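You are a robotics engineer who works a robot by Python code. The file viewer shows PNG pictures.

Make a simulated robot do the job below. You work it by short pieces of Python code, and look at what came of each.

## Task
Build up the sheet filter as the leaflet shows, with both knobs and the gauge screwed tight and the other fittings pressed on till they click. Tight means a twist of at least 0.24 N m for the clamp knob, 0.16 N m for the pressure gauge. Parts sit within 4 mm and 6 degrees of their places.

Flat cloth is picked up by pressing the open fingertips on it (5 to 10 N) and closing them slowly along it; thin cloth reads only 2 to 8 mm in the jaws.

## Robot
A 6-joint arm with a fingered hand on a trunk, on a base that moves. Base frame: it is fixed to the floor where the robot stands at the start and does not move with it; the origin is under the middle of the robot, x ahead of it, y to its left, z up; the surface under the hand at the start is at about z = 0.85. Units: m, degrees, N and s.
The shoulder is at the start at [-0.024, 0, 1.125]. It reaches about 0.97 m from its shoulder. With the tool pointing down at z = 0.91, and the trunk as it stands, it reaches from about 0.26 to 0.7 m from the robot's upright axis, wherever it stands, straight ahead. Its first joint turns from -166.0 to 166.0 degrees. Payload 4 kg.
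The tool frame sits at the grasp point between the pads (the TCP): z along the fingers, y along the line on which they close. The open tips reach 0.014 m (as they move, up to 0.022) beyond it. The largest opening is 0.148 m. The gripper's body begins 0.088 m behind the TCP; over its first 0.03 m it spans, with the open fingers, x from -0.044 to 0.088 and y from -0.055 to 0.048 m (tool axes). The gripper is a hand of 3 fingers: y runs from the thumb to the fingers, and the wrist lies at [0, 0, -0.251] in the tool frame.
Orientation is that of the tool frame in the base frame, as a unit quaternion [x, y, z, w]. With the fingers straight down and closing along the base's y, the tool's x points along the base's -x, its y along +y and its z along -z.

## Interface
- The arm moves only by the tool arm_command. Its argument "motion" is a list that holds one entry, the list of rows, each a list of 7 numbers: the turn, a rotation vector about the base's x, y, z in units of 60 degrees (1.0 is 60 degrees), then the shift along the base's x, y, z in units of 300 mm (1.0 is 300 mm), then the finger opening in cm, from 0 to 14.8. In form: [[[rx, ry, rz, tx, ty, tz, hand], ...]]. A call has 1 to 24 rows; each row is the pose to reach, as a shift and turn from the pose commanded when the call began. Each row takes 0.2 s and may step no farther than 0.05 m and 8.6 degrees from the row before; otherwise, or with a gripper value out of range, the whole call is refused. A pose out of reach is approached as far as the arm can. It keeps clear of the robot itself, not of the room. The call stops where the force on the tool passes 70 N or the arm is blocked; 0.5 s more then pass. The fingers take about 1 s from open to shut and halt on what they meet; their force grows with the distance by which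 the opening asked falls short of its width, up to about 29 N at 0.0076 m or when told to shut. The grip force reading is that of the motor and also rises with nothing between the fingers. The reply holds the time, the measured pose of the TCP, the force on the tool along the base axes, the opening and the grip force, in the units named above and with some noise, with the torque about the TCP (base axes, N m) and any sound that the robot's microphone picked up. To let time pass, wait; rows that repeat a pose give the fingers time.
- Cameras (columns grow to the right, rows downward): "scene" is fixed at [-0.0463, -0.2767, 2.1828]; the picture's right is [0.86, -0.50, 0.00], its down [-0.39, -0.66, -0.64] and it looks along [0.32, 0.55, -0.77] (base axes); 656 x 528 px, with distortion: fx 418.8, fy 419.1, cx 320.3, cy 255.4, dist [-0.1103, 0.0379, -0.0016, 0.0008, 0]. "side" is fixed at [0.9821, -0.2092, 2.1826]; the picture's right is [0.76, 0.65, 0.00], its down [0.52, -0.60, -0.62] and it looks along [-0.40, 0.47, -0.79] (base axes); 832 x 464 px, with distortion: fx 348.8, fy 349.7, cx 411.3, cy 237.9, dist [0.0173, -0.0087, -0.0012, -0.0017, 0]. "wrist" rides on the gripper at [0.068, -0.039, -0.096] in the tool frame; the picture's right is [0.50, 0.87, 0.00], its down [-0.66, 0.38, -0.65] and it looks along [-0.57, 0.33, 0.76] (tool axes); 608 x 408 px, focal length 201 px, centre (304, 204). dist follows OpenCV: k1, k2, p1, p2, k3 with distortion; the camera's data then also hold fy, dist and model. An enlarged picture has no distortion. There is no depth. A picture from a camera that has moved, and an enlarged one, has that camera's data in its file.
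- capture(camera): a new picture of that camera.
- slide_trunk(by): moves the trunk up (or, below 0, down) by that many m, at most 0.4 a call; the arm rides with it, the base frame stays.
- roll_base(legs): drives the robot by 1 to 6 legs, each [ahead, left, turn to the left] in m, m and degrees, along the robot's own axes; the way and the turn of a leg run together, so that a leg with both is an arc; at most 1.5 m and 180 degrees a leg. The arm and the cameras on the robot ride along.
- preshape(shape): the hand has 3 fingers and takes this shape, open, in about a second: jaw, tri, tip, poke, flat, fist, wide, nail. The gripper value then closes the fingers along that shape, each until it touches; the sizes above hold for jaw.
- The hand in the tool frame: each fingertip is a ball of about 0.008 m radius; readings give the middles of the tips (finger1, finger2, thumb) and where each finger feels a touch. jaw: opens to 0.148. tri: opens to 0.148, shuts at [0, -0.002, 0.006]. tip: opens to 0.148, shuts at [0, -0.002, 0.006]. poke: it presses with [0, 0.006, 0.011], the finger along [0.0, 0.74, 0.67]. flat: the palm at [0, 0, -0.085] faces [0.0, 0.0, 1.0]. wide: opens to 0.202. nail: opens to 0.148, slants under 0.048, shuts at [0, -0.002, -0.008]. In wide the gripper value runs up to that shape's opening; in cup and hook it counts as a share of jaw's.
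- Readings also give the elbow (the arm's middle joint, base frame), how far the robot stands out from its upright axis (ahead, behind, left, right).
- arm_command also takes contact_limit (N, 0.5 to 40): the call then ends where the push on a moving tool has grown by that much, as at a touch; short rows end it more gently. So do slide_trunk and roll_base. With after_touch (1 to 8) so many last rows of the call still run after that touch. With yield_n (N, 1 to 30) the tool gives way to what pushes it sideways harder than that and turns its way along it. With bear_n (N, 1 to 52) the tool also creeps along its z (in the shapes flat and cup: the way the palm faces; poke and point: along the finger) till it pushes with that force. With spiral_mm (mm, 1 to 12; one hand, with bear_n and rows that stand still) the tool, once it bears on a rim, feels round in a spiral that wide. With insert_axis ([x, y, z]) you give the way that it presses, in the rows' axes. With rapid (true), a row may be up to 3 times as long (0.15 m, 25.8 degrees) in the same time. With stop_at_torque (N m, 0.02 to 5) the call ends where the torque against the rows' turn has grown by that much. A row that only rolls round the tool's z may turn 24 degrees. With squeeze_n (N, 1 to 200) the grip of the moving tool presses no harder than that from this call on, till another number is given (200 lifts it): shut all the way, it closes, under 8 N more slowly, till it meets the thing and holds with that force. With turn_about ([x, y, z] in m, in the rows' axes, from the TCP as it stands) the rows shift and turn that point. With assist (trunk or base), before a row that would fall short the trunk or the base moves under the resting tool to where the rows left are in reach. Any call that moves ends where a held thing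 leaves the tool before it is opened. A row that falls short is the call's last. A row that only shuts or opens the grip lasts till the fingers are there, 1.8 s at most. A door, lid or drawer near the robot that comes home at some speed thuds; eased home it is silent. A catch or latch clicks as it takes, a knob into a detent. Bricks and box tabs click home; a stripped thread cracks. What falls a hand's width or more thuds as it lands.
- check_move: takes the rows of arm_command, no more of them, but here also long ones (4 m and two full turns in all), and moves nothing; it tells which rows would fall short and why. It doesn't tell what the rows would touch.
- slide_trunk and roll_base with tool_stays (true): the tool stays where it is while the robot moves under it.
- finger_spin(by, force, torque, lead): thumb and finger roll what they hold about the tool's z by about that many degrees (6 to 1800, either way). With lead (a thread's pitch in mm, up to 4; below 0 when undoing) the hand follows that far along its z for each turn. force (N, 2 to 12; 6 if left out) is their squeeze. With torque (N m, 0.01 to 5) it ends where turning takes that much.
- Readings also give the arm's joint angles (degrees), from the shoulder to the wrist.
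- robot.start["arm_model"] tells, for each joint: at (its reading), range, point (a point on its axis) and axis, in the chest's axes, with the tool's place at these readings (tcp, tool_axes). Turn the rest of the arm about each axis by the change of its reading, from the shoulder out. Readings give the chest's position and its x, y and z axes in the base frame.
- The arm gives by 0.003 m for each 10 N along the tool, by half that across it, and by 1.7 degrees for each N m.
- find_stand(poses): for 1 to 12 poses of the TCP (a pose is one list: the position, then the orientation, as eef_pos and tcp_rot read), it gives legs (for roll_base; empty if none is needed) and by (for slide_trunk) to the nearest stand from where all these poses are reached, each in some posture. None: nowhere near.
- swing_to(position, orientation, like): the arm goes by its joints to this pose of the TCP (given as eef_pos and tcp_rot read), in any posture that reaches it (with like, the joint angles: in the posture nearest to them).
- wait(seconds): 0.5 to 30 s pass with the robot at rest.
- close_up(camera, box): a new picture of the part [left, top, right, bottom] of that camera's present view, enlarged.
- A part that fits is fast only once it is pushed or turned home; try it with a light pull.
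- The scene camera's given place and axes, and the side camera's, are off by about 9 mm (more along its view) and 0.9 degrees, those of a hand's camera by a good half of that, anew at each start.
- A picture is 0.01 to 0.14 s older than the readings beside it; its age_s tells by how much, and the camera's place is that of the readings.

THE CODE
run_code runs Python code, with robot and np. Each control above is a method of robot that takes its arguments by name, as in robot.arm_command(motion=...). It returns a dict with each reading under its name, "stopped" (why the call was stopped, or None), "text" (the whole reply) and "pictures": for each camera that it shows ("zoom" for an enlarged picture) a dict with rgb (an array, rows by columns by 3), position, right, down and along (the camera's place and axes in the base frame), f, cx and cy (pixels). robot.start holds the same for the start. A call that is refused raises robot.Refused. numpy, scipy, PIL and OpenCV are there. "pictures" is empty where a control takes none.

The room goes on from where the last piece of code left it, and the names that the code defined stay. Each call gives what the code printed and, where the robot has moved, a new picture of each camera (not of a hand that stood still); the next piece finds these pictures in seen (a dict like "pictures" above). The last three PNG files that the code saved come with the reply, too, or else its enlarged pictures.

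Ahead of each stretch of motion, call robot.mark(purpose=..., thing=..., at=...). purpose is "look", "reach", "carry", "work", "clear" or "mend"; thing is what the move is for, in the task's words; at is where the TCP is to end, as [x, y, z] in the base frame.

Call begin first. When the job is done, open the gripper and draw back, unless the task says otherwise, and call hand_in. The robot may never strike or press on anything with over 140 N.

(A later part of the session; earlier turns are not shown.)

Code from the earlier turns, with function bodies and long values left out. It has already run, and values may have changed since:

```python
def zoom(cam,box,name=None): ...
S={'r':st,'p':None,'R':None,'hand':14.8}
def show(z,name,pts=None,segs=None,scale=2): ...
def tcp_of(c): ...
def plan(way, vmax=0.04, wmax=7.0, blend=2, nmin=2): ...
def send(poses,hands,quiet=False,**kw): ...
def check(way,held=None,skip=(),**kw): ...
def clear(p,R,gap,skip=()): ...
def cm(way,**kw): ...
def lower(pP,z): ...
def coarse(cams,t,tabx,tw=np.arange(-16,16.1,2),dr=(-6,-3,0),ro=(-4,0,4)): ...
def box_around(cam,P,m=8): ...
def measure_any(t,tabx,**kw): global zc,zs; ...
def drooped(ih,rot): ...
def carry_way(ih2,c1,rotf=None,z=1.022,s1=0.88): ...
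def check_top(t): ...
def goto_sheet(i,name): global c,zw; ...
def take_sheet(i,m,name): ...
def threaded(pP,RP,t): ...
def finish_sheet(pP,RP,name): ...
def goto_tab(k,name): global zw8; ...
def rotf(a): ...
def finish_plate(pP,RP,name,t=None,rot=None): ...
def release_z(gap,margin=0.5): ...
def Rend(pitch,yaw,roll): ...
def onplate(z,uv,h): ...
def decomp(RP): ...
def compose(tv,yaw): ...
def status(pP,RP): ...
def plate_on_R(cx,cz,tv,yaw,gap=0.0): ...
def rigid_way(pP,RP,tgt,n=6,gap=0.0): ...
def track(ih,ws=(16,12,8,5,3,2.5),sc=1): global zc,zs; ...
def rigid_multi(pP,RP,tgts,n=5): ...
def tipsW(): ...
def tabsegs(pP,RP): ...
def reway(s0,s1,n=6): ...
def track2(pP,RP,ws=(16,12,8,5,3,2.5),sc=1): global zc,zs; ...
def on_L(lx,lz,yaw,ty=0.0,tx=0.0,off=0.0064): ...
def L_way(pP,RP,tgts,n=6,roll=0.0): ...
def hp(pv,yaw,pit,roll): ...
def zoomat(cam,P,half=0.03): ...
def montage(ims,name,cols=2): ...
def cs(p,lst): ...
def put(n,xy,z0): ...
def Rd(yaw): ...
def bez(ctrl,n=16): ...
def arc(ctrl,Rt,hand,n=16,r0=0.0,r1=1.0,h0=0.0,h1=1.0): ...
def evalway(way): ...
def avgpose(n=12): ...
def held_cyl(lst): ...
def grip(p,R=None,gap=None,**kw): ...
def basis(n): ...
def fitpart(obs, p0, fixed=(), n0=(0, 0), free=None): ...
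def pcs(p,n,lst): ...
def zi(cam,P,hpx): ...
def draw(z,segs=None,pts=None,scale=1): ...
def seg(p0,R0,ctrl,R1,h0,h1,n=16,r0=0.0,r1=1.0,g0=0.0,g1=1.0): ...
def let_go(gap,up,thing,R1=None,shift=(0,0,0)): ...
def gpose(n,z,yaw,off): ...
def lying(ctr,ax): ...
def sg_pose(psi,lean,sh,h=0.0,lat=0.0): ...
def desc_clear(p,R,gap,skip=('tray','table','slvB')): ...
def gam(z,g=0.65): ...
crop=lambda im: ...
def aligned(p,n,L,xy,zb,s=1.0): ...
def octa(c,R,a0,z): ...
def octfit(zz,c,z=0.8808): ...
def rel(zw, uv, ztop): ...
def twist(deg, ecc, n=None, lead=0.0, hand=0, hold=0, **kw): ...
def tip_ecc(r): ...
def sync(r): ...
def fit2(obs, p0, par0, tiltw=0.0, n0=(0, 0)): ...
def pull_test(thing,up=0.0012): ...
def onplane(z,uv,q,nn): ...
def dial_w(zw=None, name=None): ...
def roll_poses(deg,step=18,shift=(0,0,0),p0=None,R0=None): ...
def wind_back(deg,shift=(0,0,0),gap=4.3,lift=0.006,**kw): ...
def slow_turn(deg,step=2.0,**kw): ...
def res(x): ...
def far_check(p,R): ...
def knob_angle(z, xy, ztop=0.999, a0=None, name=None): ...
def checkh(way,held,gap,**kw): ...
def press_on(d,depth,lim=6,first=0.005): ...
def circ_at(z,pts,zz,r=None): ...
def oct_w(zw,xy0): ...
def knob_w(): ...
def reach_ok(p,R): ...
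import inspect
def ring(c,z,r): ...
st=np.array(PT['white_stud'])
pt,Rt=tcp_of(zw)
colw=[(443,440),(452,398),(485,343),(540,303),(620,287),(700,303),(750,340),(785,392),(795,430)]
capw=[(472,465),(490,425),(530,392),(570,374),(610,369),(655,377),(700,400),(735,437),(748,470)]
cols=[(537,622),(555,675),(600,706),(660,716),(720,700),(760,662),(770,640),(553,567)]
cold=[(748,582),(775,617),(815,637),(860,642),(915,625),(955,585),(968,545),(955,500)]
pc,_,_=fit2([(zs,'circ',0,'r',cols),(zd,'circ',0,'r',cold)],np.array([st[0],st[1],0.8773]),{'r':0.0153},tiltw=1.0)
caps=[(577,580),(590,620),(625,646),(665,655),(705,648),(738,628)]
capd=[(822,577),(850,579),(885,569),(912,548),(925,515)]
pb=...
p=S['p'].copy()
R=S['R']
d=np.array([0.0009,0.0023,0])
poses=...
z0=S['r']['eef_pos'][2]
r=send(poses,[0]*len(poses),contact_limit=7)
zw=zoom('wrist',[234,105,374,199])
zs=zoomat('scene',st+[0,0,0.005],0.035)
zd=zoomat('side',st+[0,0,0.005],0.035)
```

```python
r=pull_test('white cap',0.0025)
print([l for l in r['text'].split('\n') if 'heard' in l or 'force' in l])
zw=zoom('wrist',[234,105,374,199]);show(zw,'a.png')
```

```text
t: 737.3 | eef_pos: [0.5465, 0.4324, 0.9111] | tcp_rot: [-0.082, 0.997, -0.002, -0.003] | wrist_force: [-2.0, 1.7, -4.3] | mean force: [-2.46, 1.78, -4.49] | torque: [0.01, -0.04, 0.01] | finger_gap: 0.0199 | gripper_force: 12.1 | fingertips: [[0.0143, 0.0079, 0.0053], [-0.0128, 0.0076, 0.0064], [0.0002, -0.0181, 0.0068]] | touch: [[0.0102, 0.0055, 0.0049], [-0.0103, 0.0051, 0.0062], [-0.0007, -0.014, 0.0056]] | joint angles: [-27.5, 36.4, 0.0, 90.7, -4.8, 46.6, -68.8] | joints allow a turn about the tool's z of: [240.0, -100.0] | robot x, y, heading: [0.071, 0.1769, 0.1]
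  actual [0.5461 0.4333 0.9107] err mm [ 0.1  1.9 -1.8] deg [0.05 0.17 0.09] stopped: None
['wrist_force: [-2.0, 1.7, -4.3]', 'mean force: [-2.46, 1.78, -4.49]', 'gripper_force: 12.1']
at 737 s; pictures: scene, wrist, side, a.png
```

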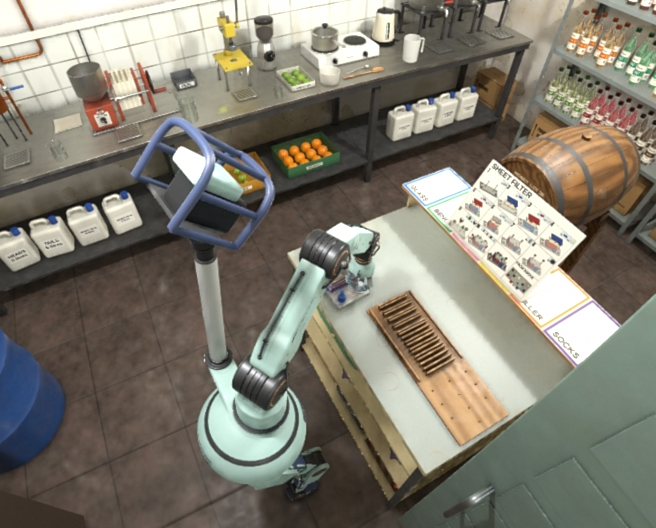

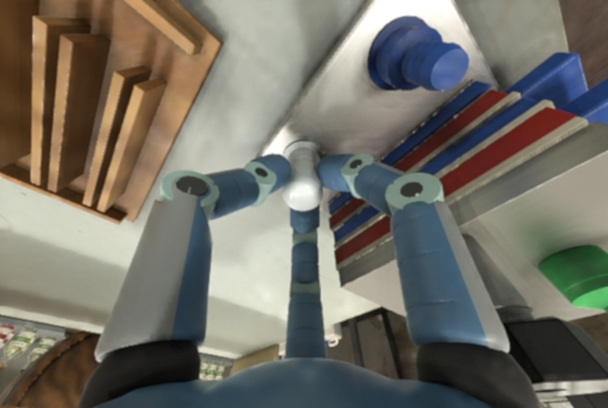

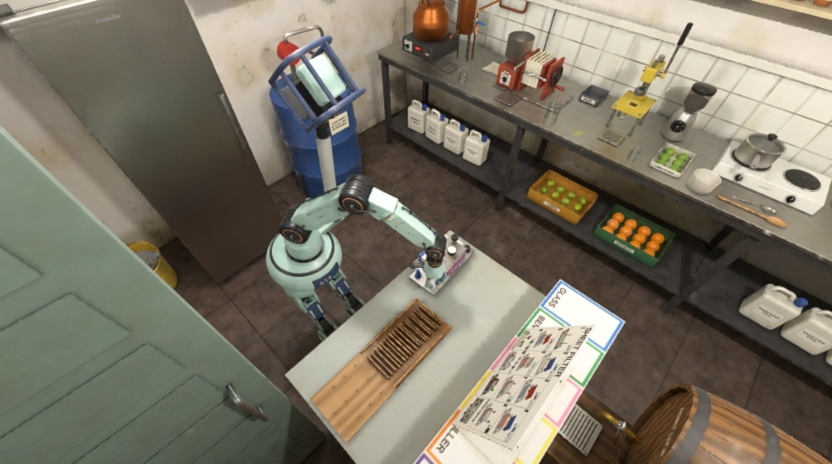

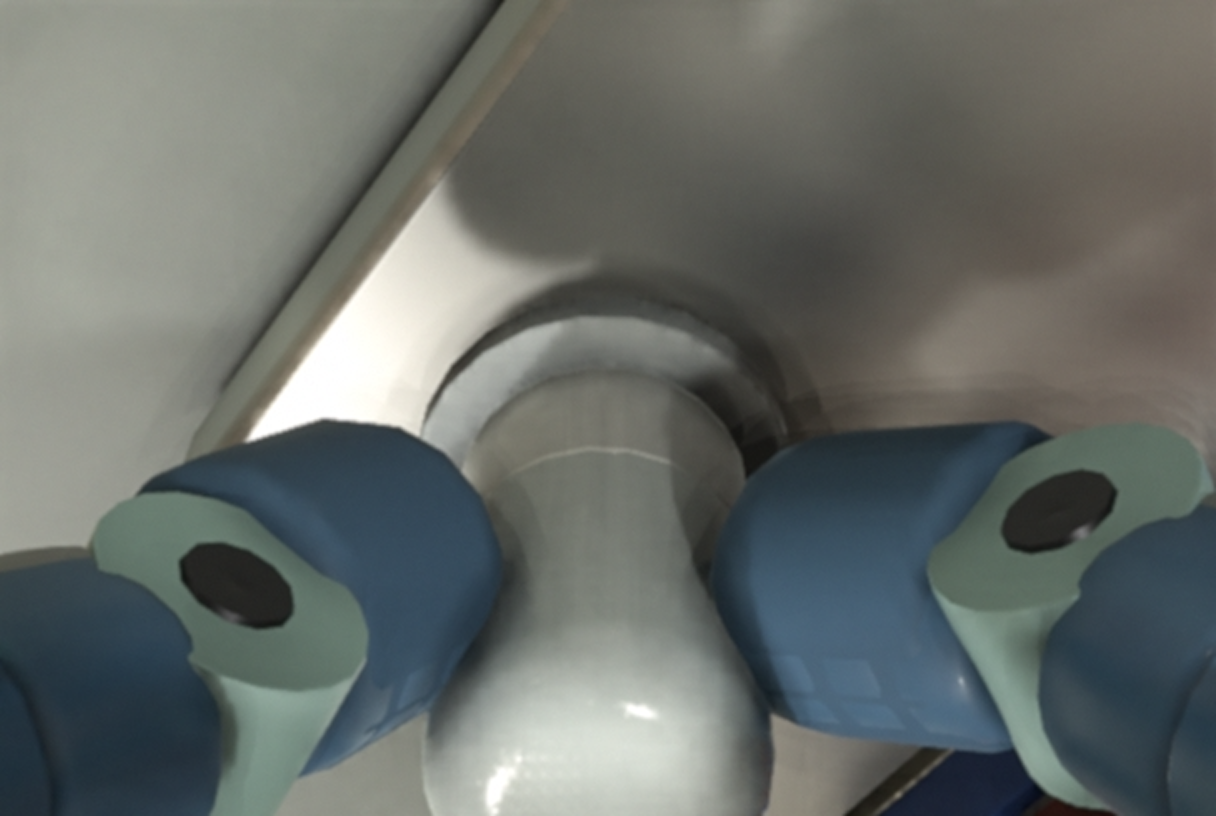

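```python
p=S['p'].copy();R=S['R']
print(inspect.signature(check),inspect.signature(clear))
p1=p+[0,-0.004,0.032]
pe=np.array([0.58,0.08,1.04])
way=[(p+[0,0,0.002],R,3.4),(p1,R,3.4)]+seg(p1,R,[p1+[0,-0.02,0.05],p1+[0,-0.12,0.09],pe],Rd(10),3.4,6.0)
print(check(way,vmax=0.045))
cm(way,vmax=0.045)
poses,hs=plan(way,vmax=0.045);print(np.c_[np.array([q[0] for q in poses]),hs].round(3))
```

```text
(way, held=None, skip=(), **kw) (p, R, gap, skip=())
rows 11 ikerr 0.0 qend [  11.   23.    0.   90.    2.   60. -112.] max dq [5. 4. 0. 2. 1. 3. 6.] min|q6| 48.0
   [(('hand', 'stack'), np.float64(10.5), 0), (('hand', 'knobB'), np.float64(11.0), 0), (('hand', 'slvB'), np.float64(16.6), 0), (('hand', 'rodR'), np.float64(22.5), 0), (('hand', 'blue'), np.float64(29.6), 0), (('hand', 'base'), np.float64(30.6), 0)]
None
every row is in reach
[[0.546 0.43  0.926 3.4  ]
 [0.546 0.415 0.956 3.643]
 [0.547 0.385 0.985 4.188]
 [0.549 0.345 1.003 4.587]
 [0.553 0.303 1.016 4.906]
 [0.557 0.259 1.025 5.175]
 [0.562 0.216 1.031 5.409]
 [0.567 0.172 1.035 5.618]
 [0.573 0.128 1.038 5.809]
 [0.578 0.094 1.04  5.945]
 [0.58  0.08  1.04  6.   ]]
at 737 s; pictures: scene, wrist, side
```

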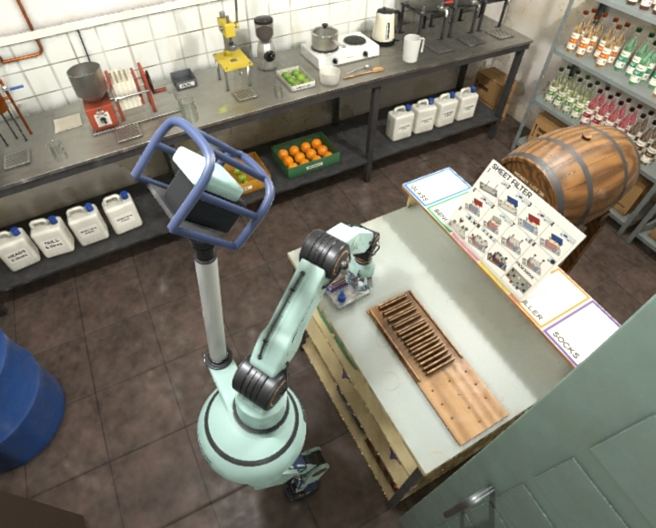

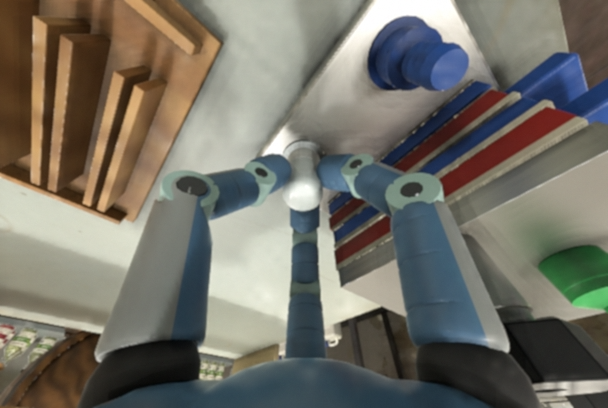

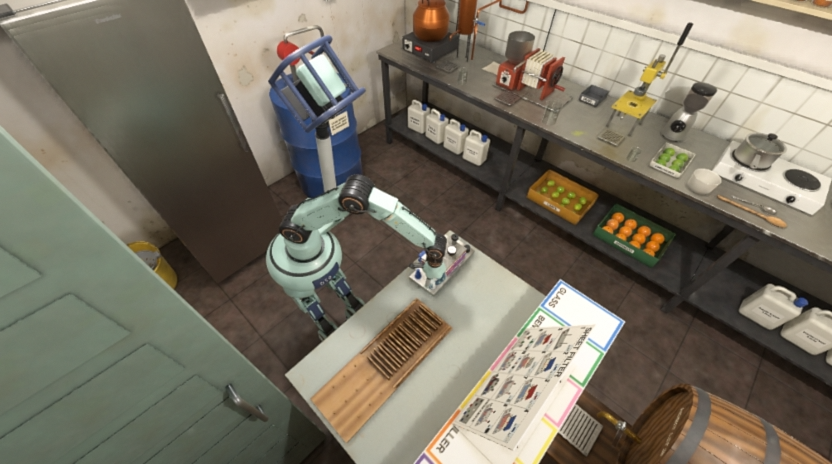

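```python
print(clear(p,R,3.4))
first=[(p+np.array([0,-0.002*max(0,a-0.3)/0.7,0.036*a]),R) for a in (0,0,0.07,0.25,0.55,1.0)]
rest=[(np.array(q),R) for q in ([0.546,0.418,0.972],[0.547,0.388,0.995],[0.549,0.347,1.011],[0.553,0.304,1.022],[0.557,0.260,1.029],[0.562,0.216,1.034],[0.567,0.172,1.037],[0.573,0.128,1.039],[0.578,0.094,1.04],[0.58,0.08,1.04])]
poses=first+rest;hs=[3.4]*6+list(np.linspace(3.7,6.5,len(rest)))
robot.mark(purpose='clear',thing='white cap',at=[0.58,0.08,1.04])
r=send(poses,[float(h) for h in hs])
print([l for l in r['text'].split('\n') if 'heard' in l])
C=np.array([0.475,0.535,0.92])
zs=zoomat('scene',C,0.14);show(zs,'b.png')
zd=zoomat('side',C,0.14);show(zd,'c.png')
```

```text
[(6.4, 'knobB'), (9.9, 'stack'), (15.9, 'slvB')]
t: 742.0 | eef_pos: [0.5814, 0.0778, 1.0382] | tcp_rot: [-0.082, 0.997, 0.001, -0.002] | wrist_force: [0.7, -0.3, -1.0] | torque: [-0.03, 0.0, 0.04] | finger_gap: 0.0639 | gripper_force: 0.0 | fingertips: [[0.0347, 0.0202, 0.0056], [-0.0354, 0.0201, 0.0057], [0.0005, -0.0396, 0.0059]] | joint angles: [11.2, 23.1, 0.0, 89.4, 1.7, 60.3, -111.3] | joints allow a turn about the tool's z of: [280.0, -60.0] | robot x, y, heading: [0.071, 0.1769, 0.1]
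  actual [0.5794 0.078  1.0389] err mm [-0.6 -2.  -1.1] deg [0.14 0.15 0.07] stopped: None
[]
at 742 s; pictures: scene, wrist, side, b.png, c.png
```

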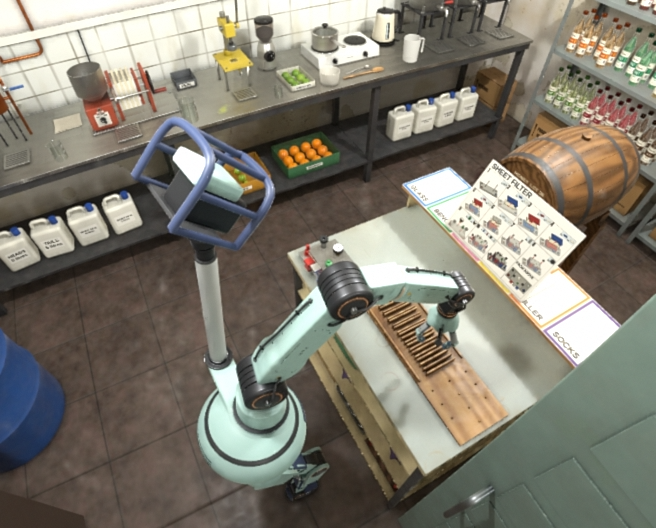

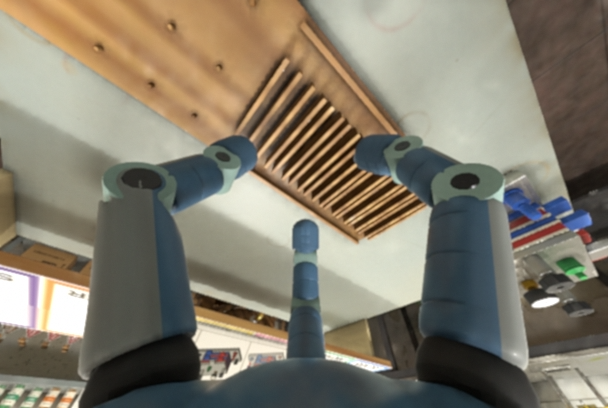

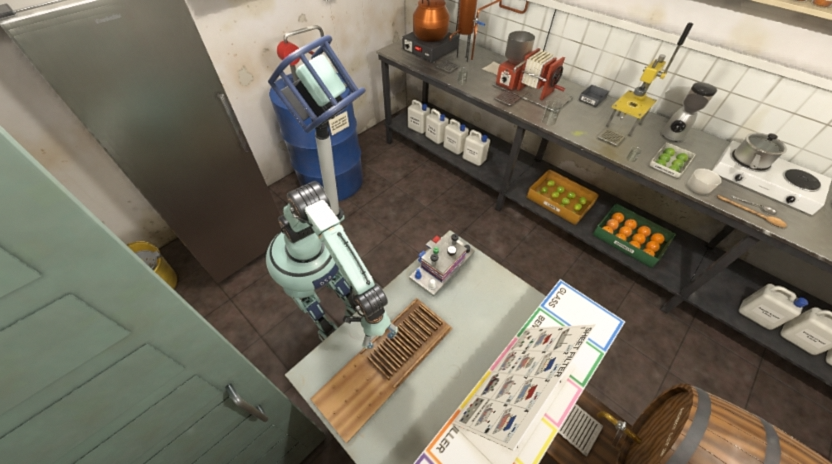

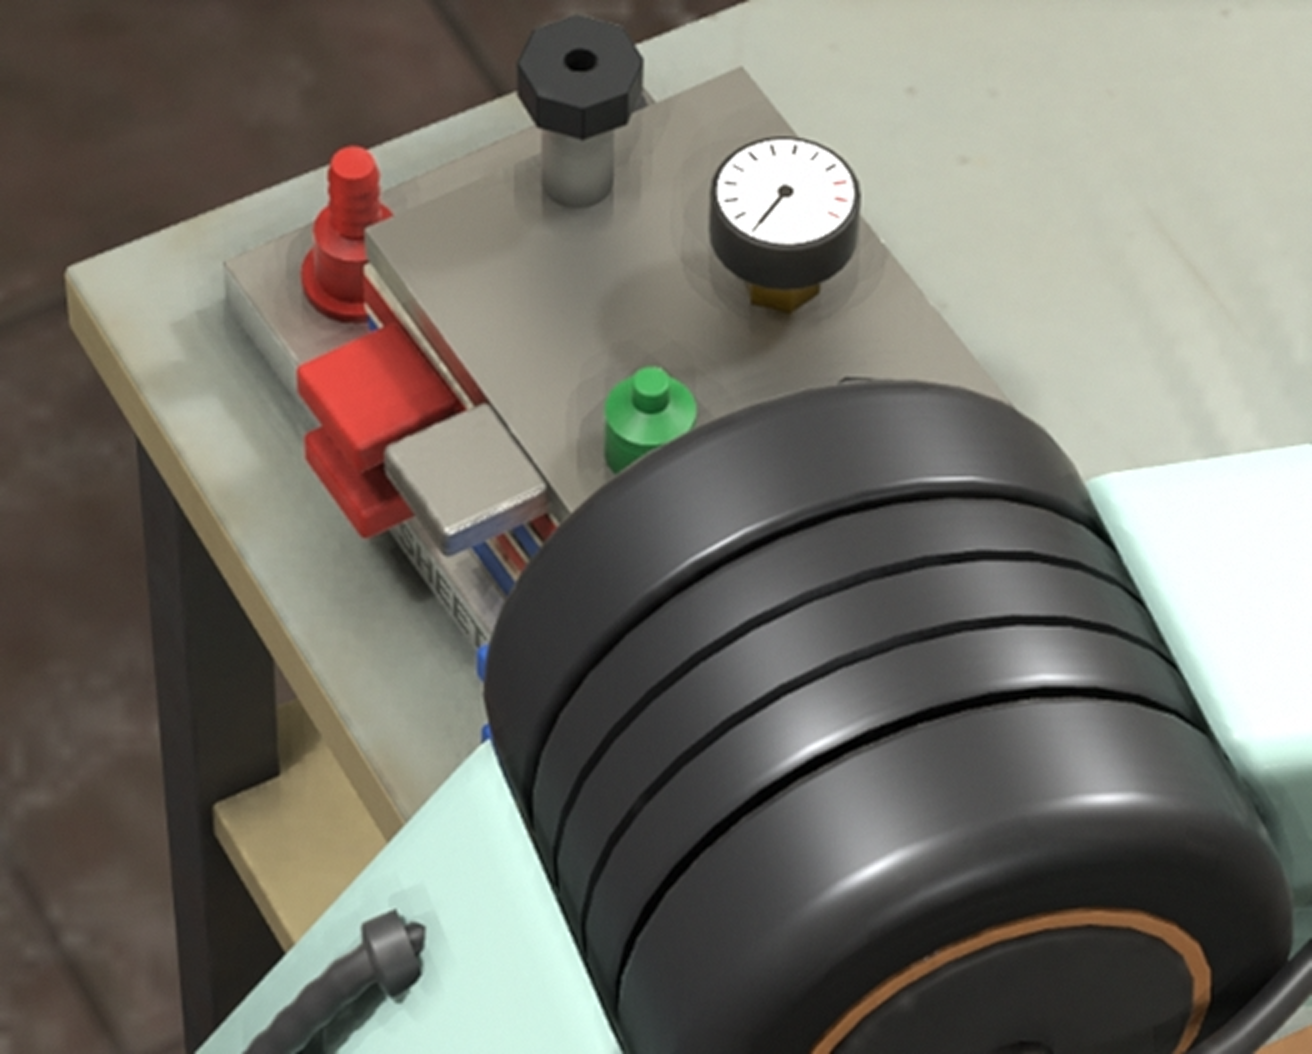

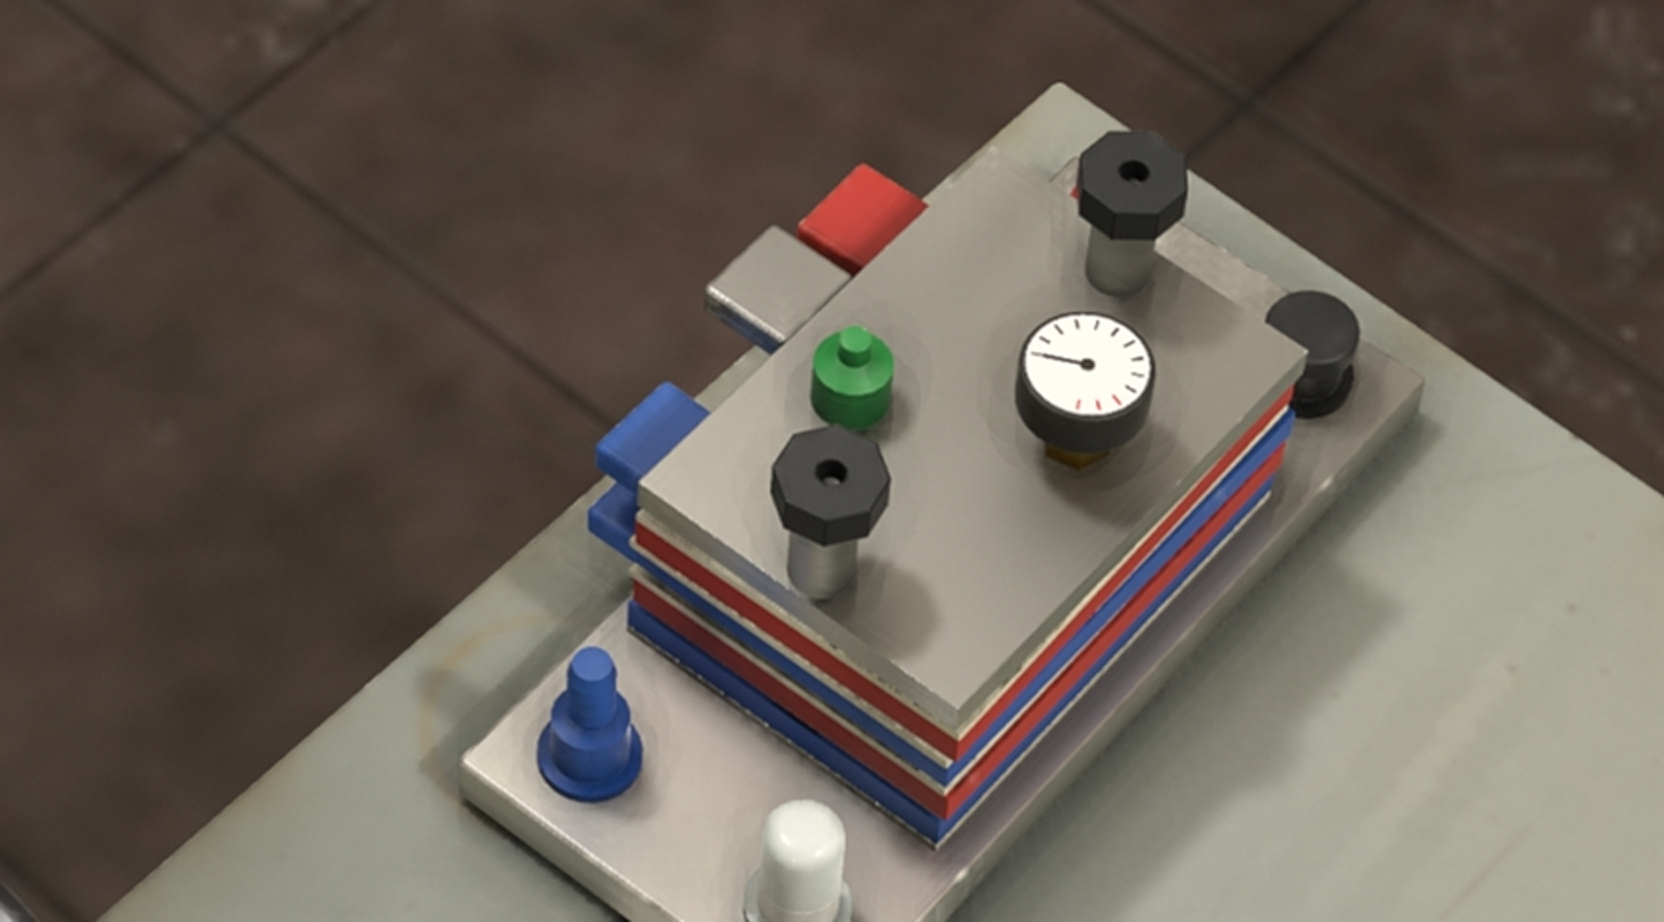

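```python
zl=zoom('scene',[440,150,600,310]);show(zl,'a.png')
zd=zoomat('side',np.array([0.50,0.52,0.90]),0.17);show(zd,'b.png')
zw=zoom('wrist',[455,160,608,330]);show(zw,'c.png')
```

```text
at 742 s; pictures: a.png, b.png, c.png
```

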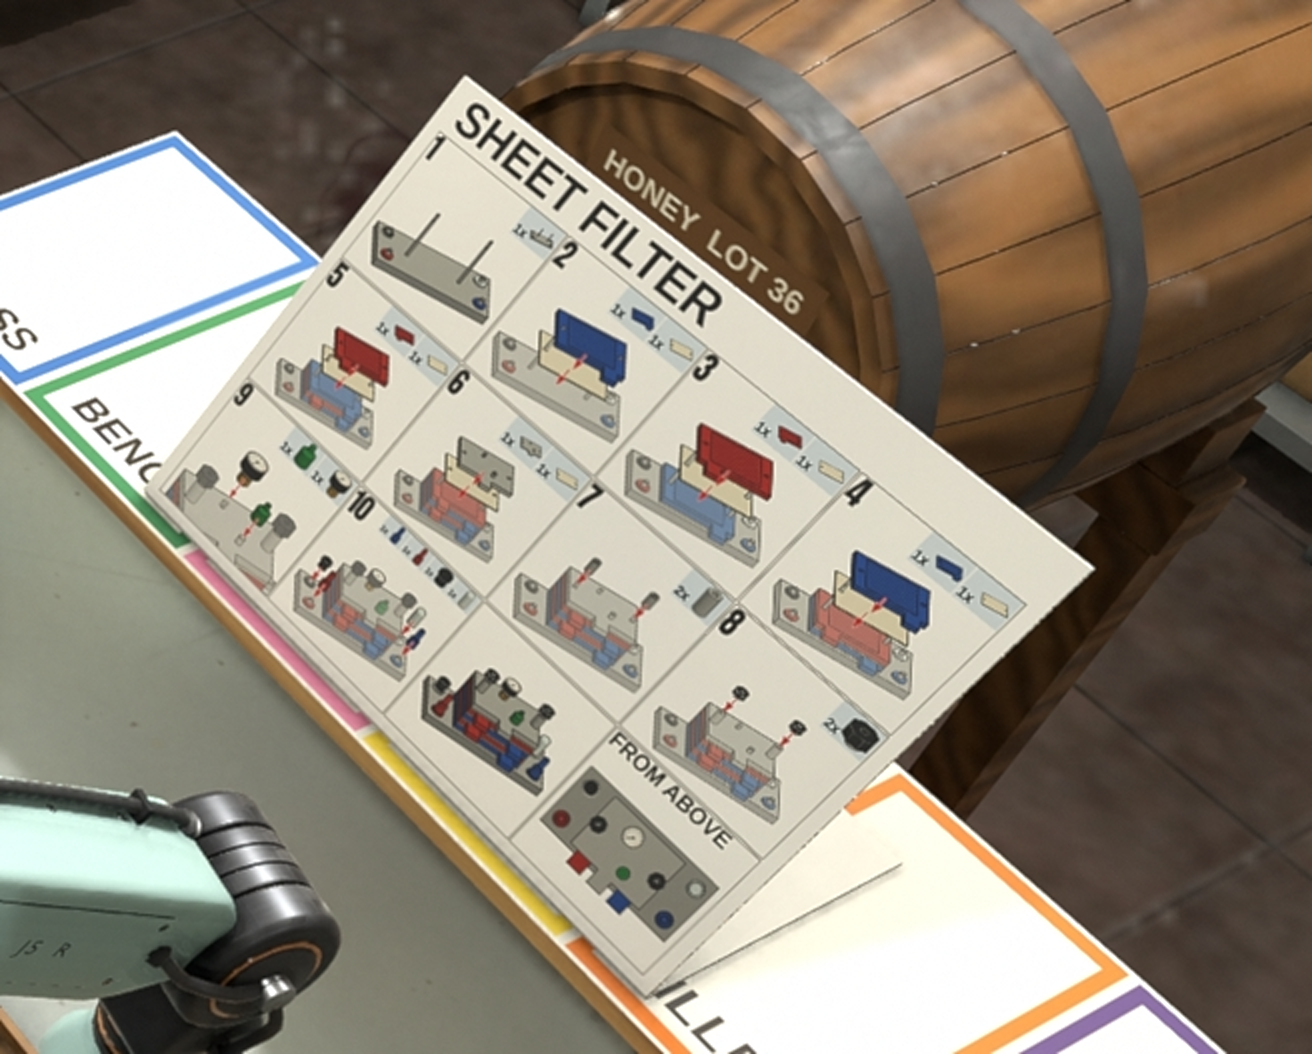

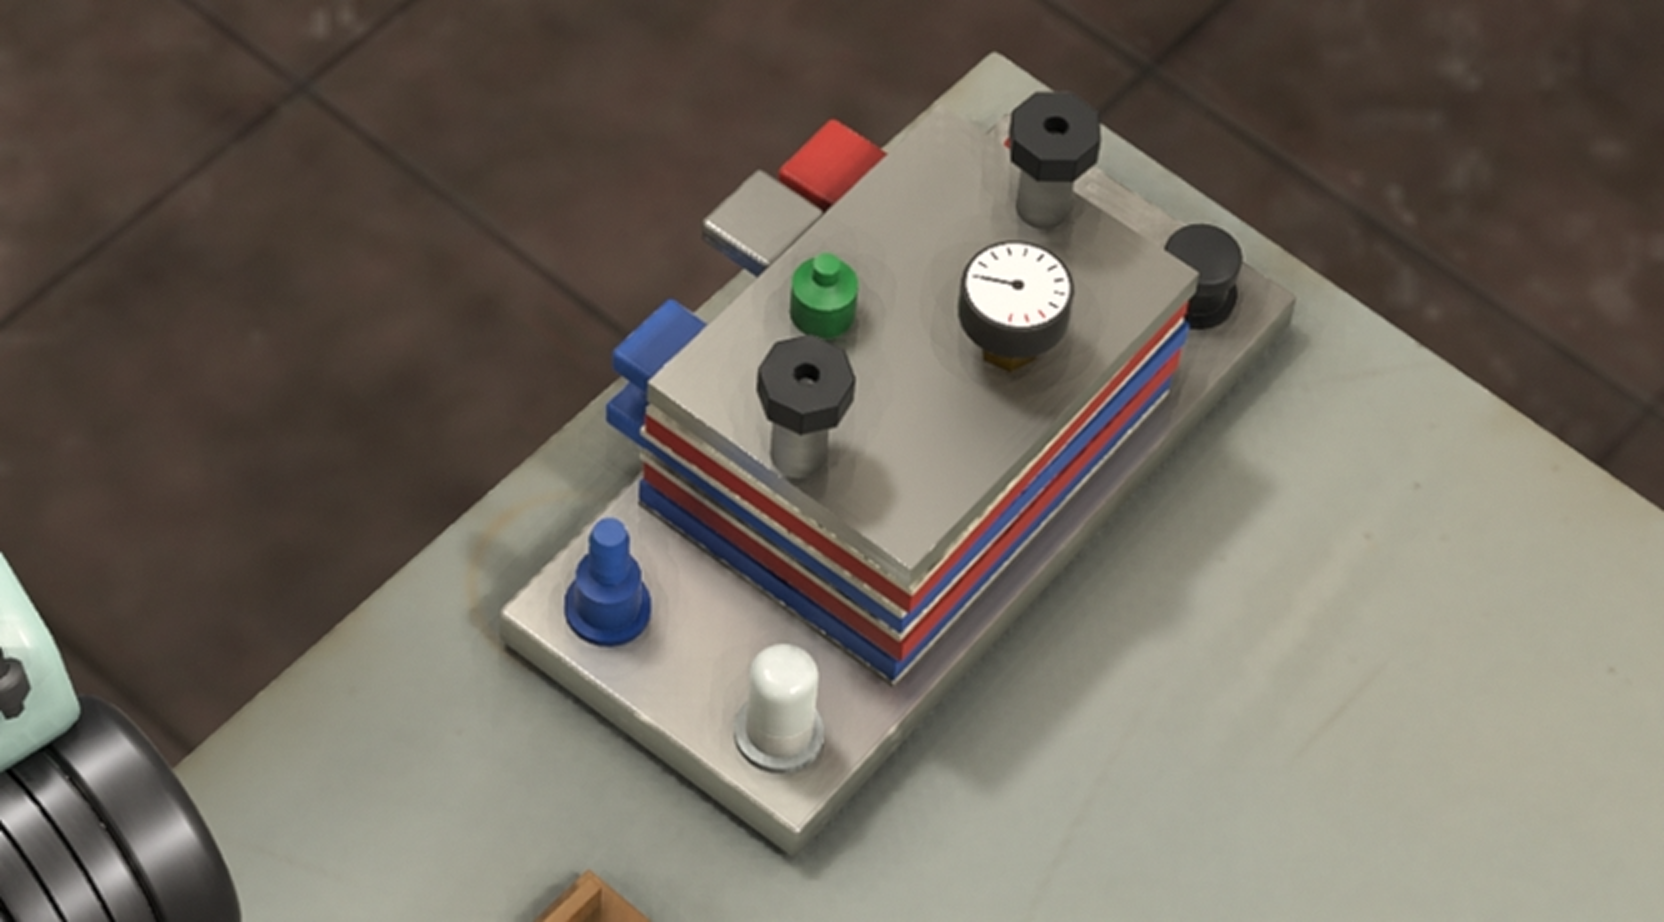

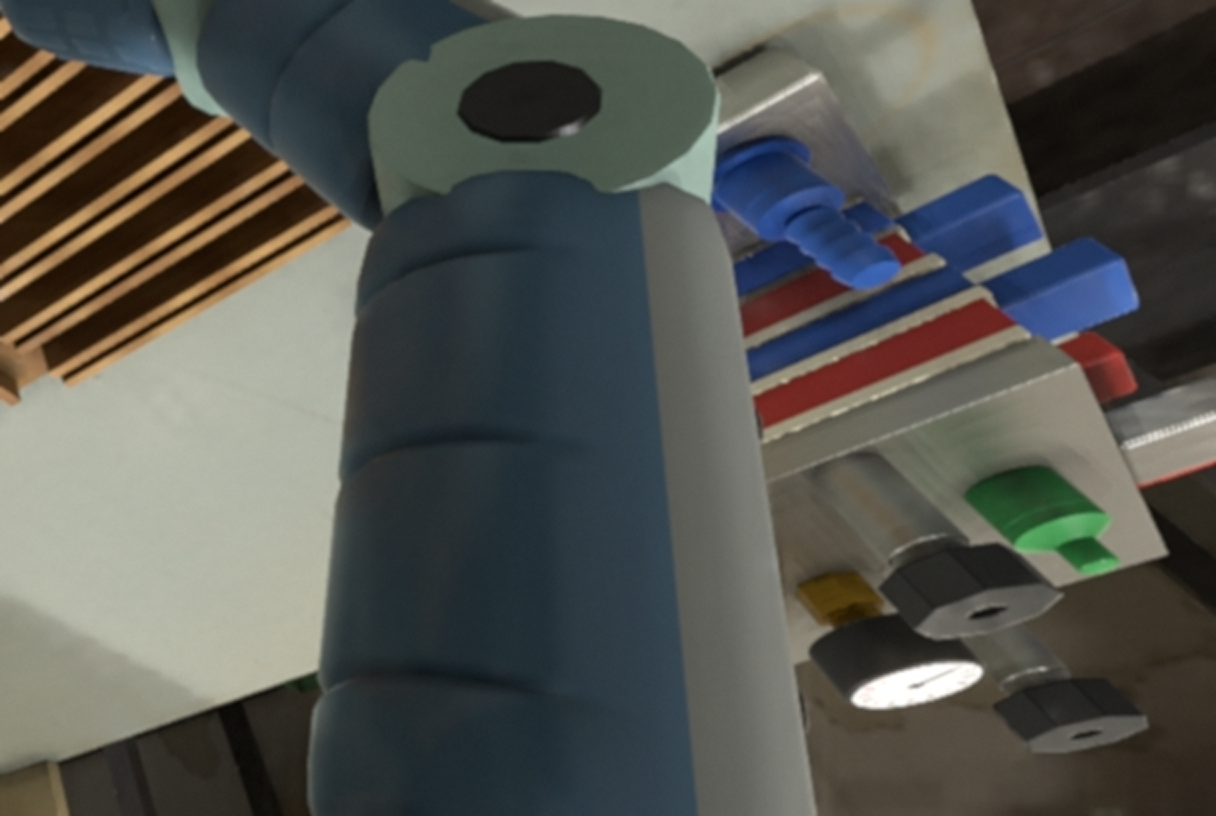

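Request:
hand_in()

```text
Handed in.
```

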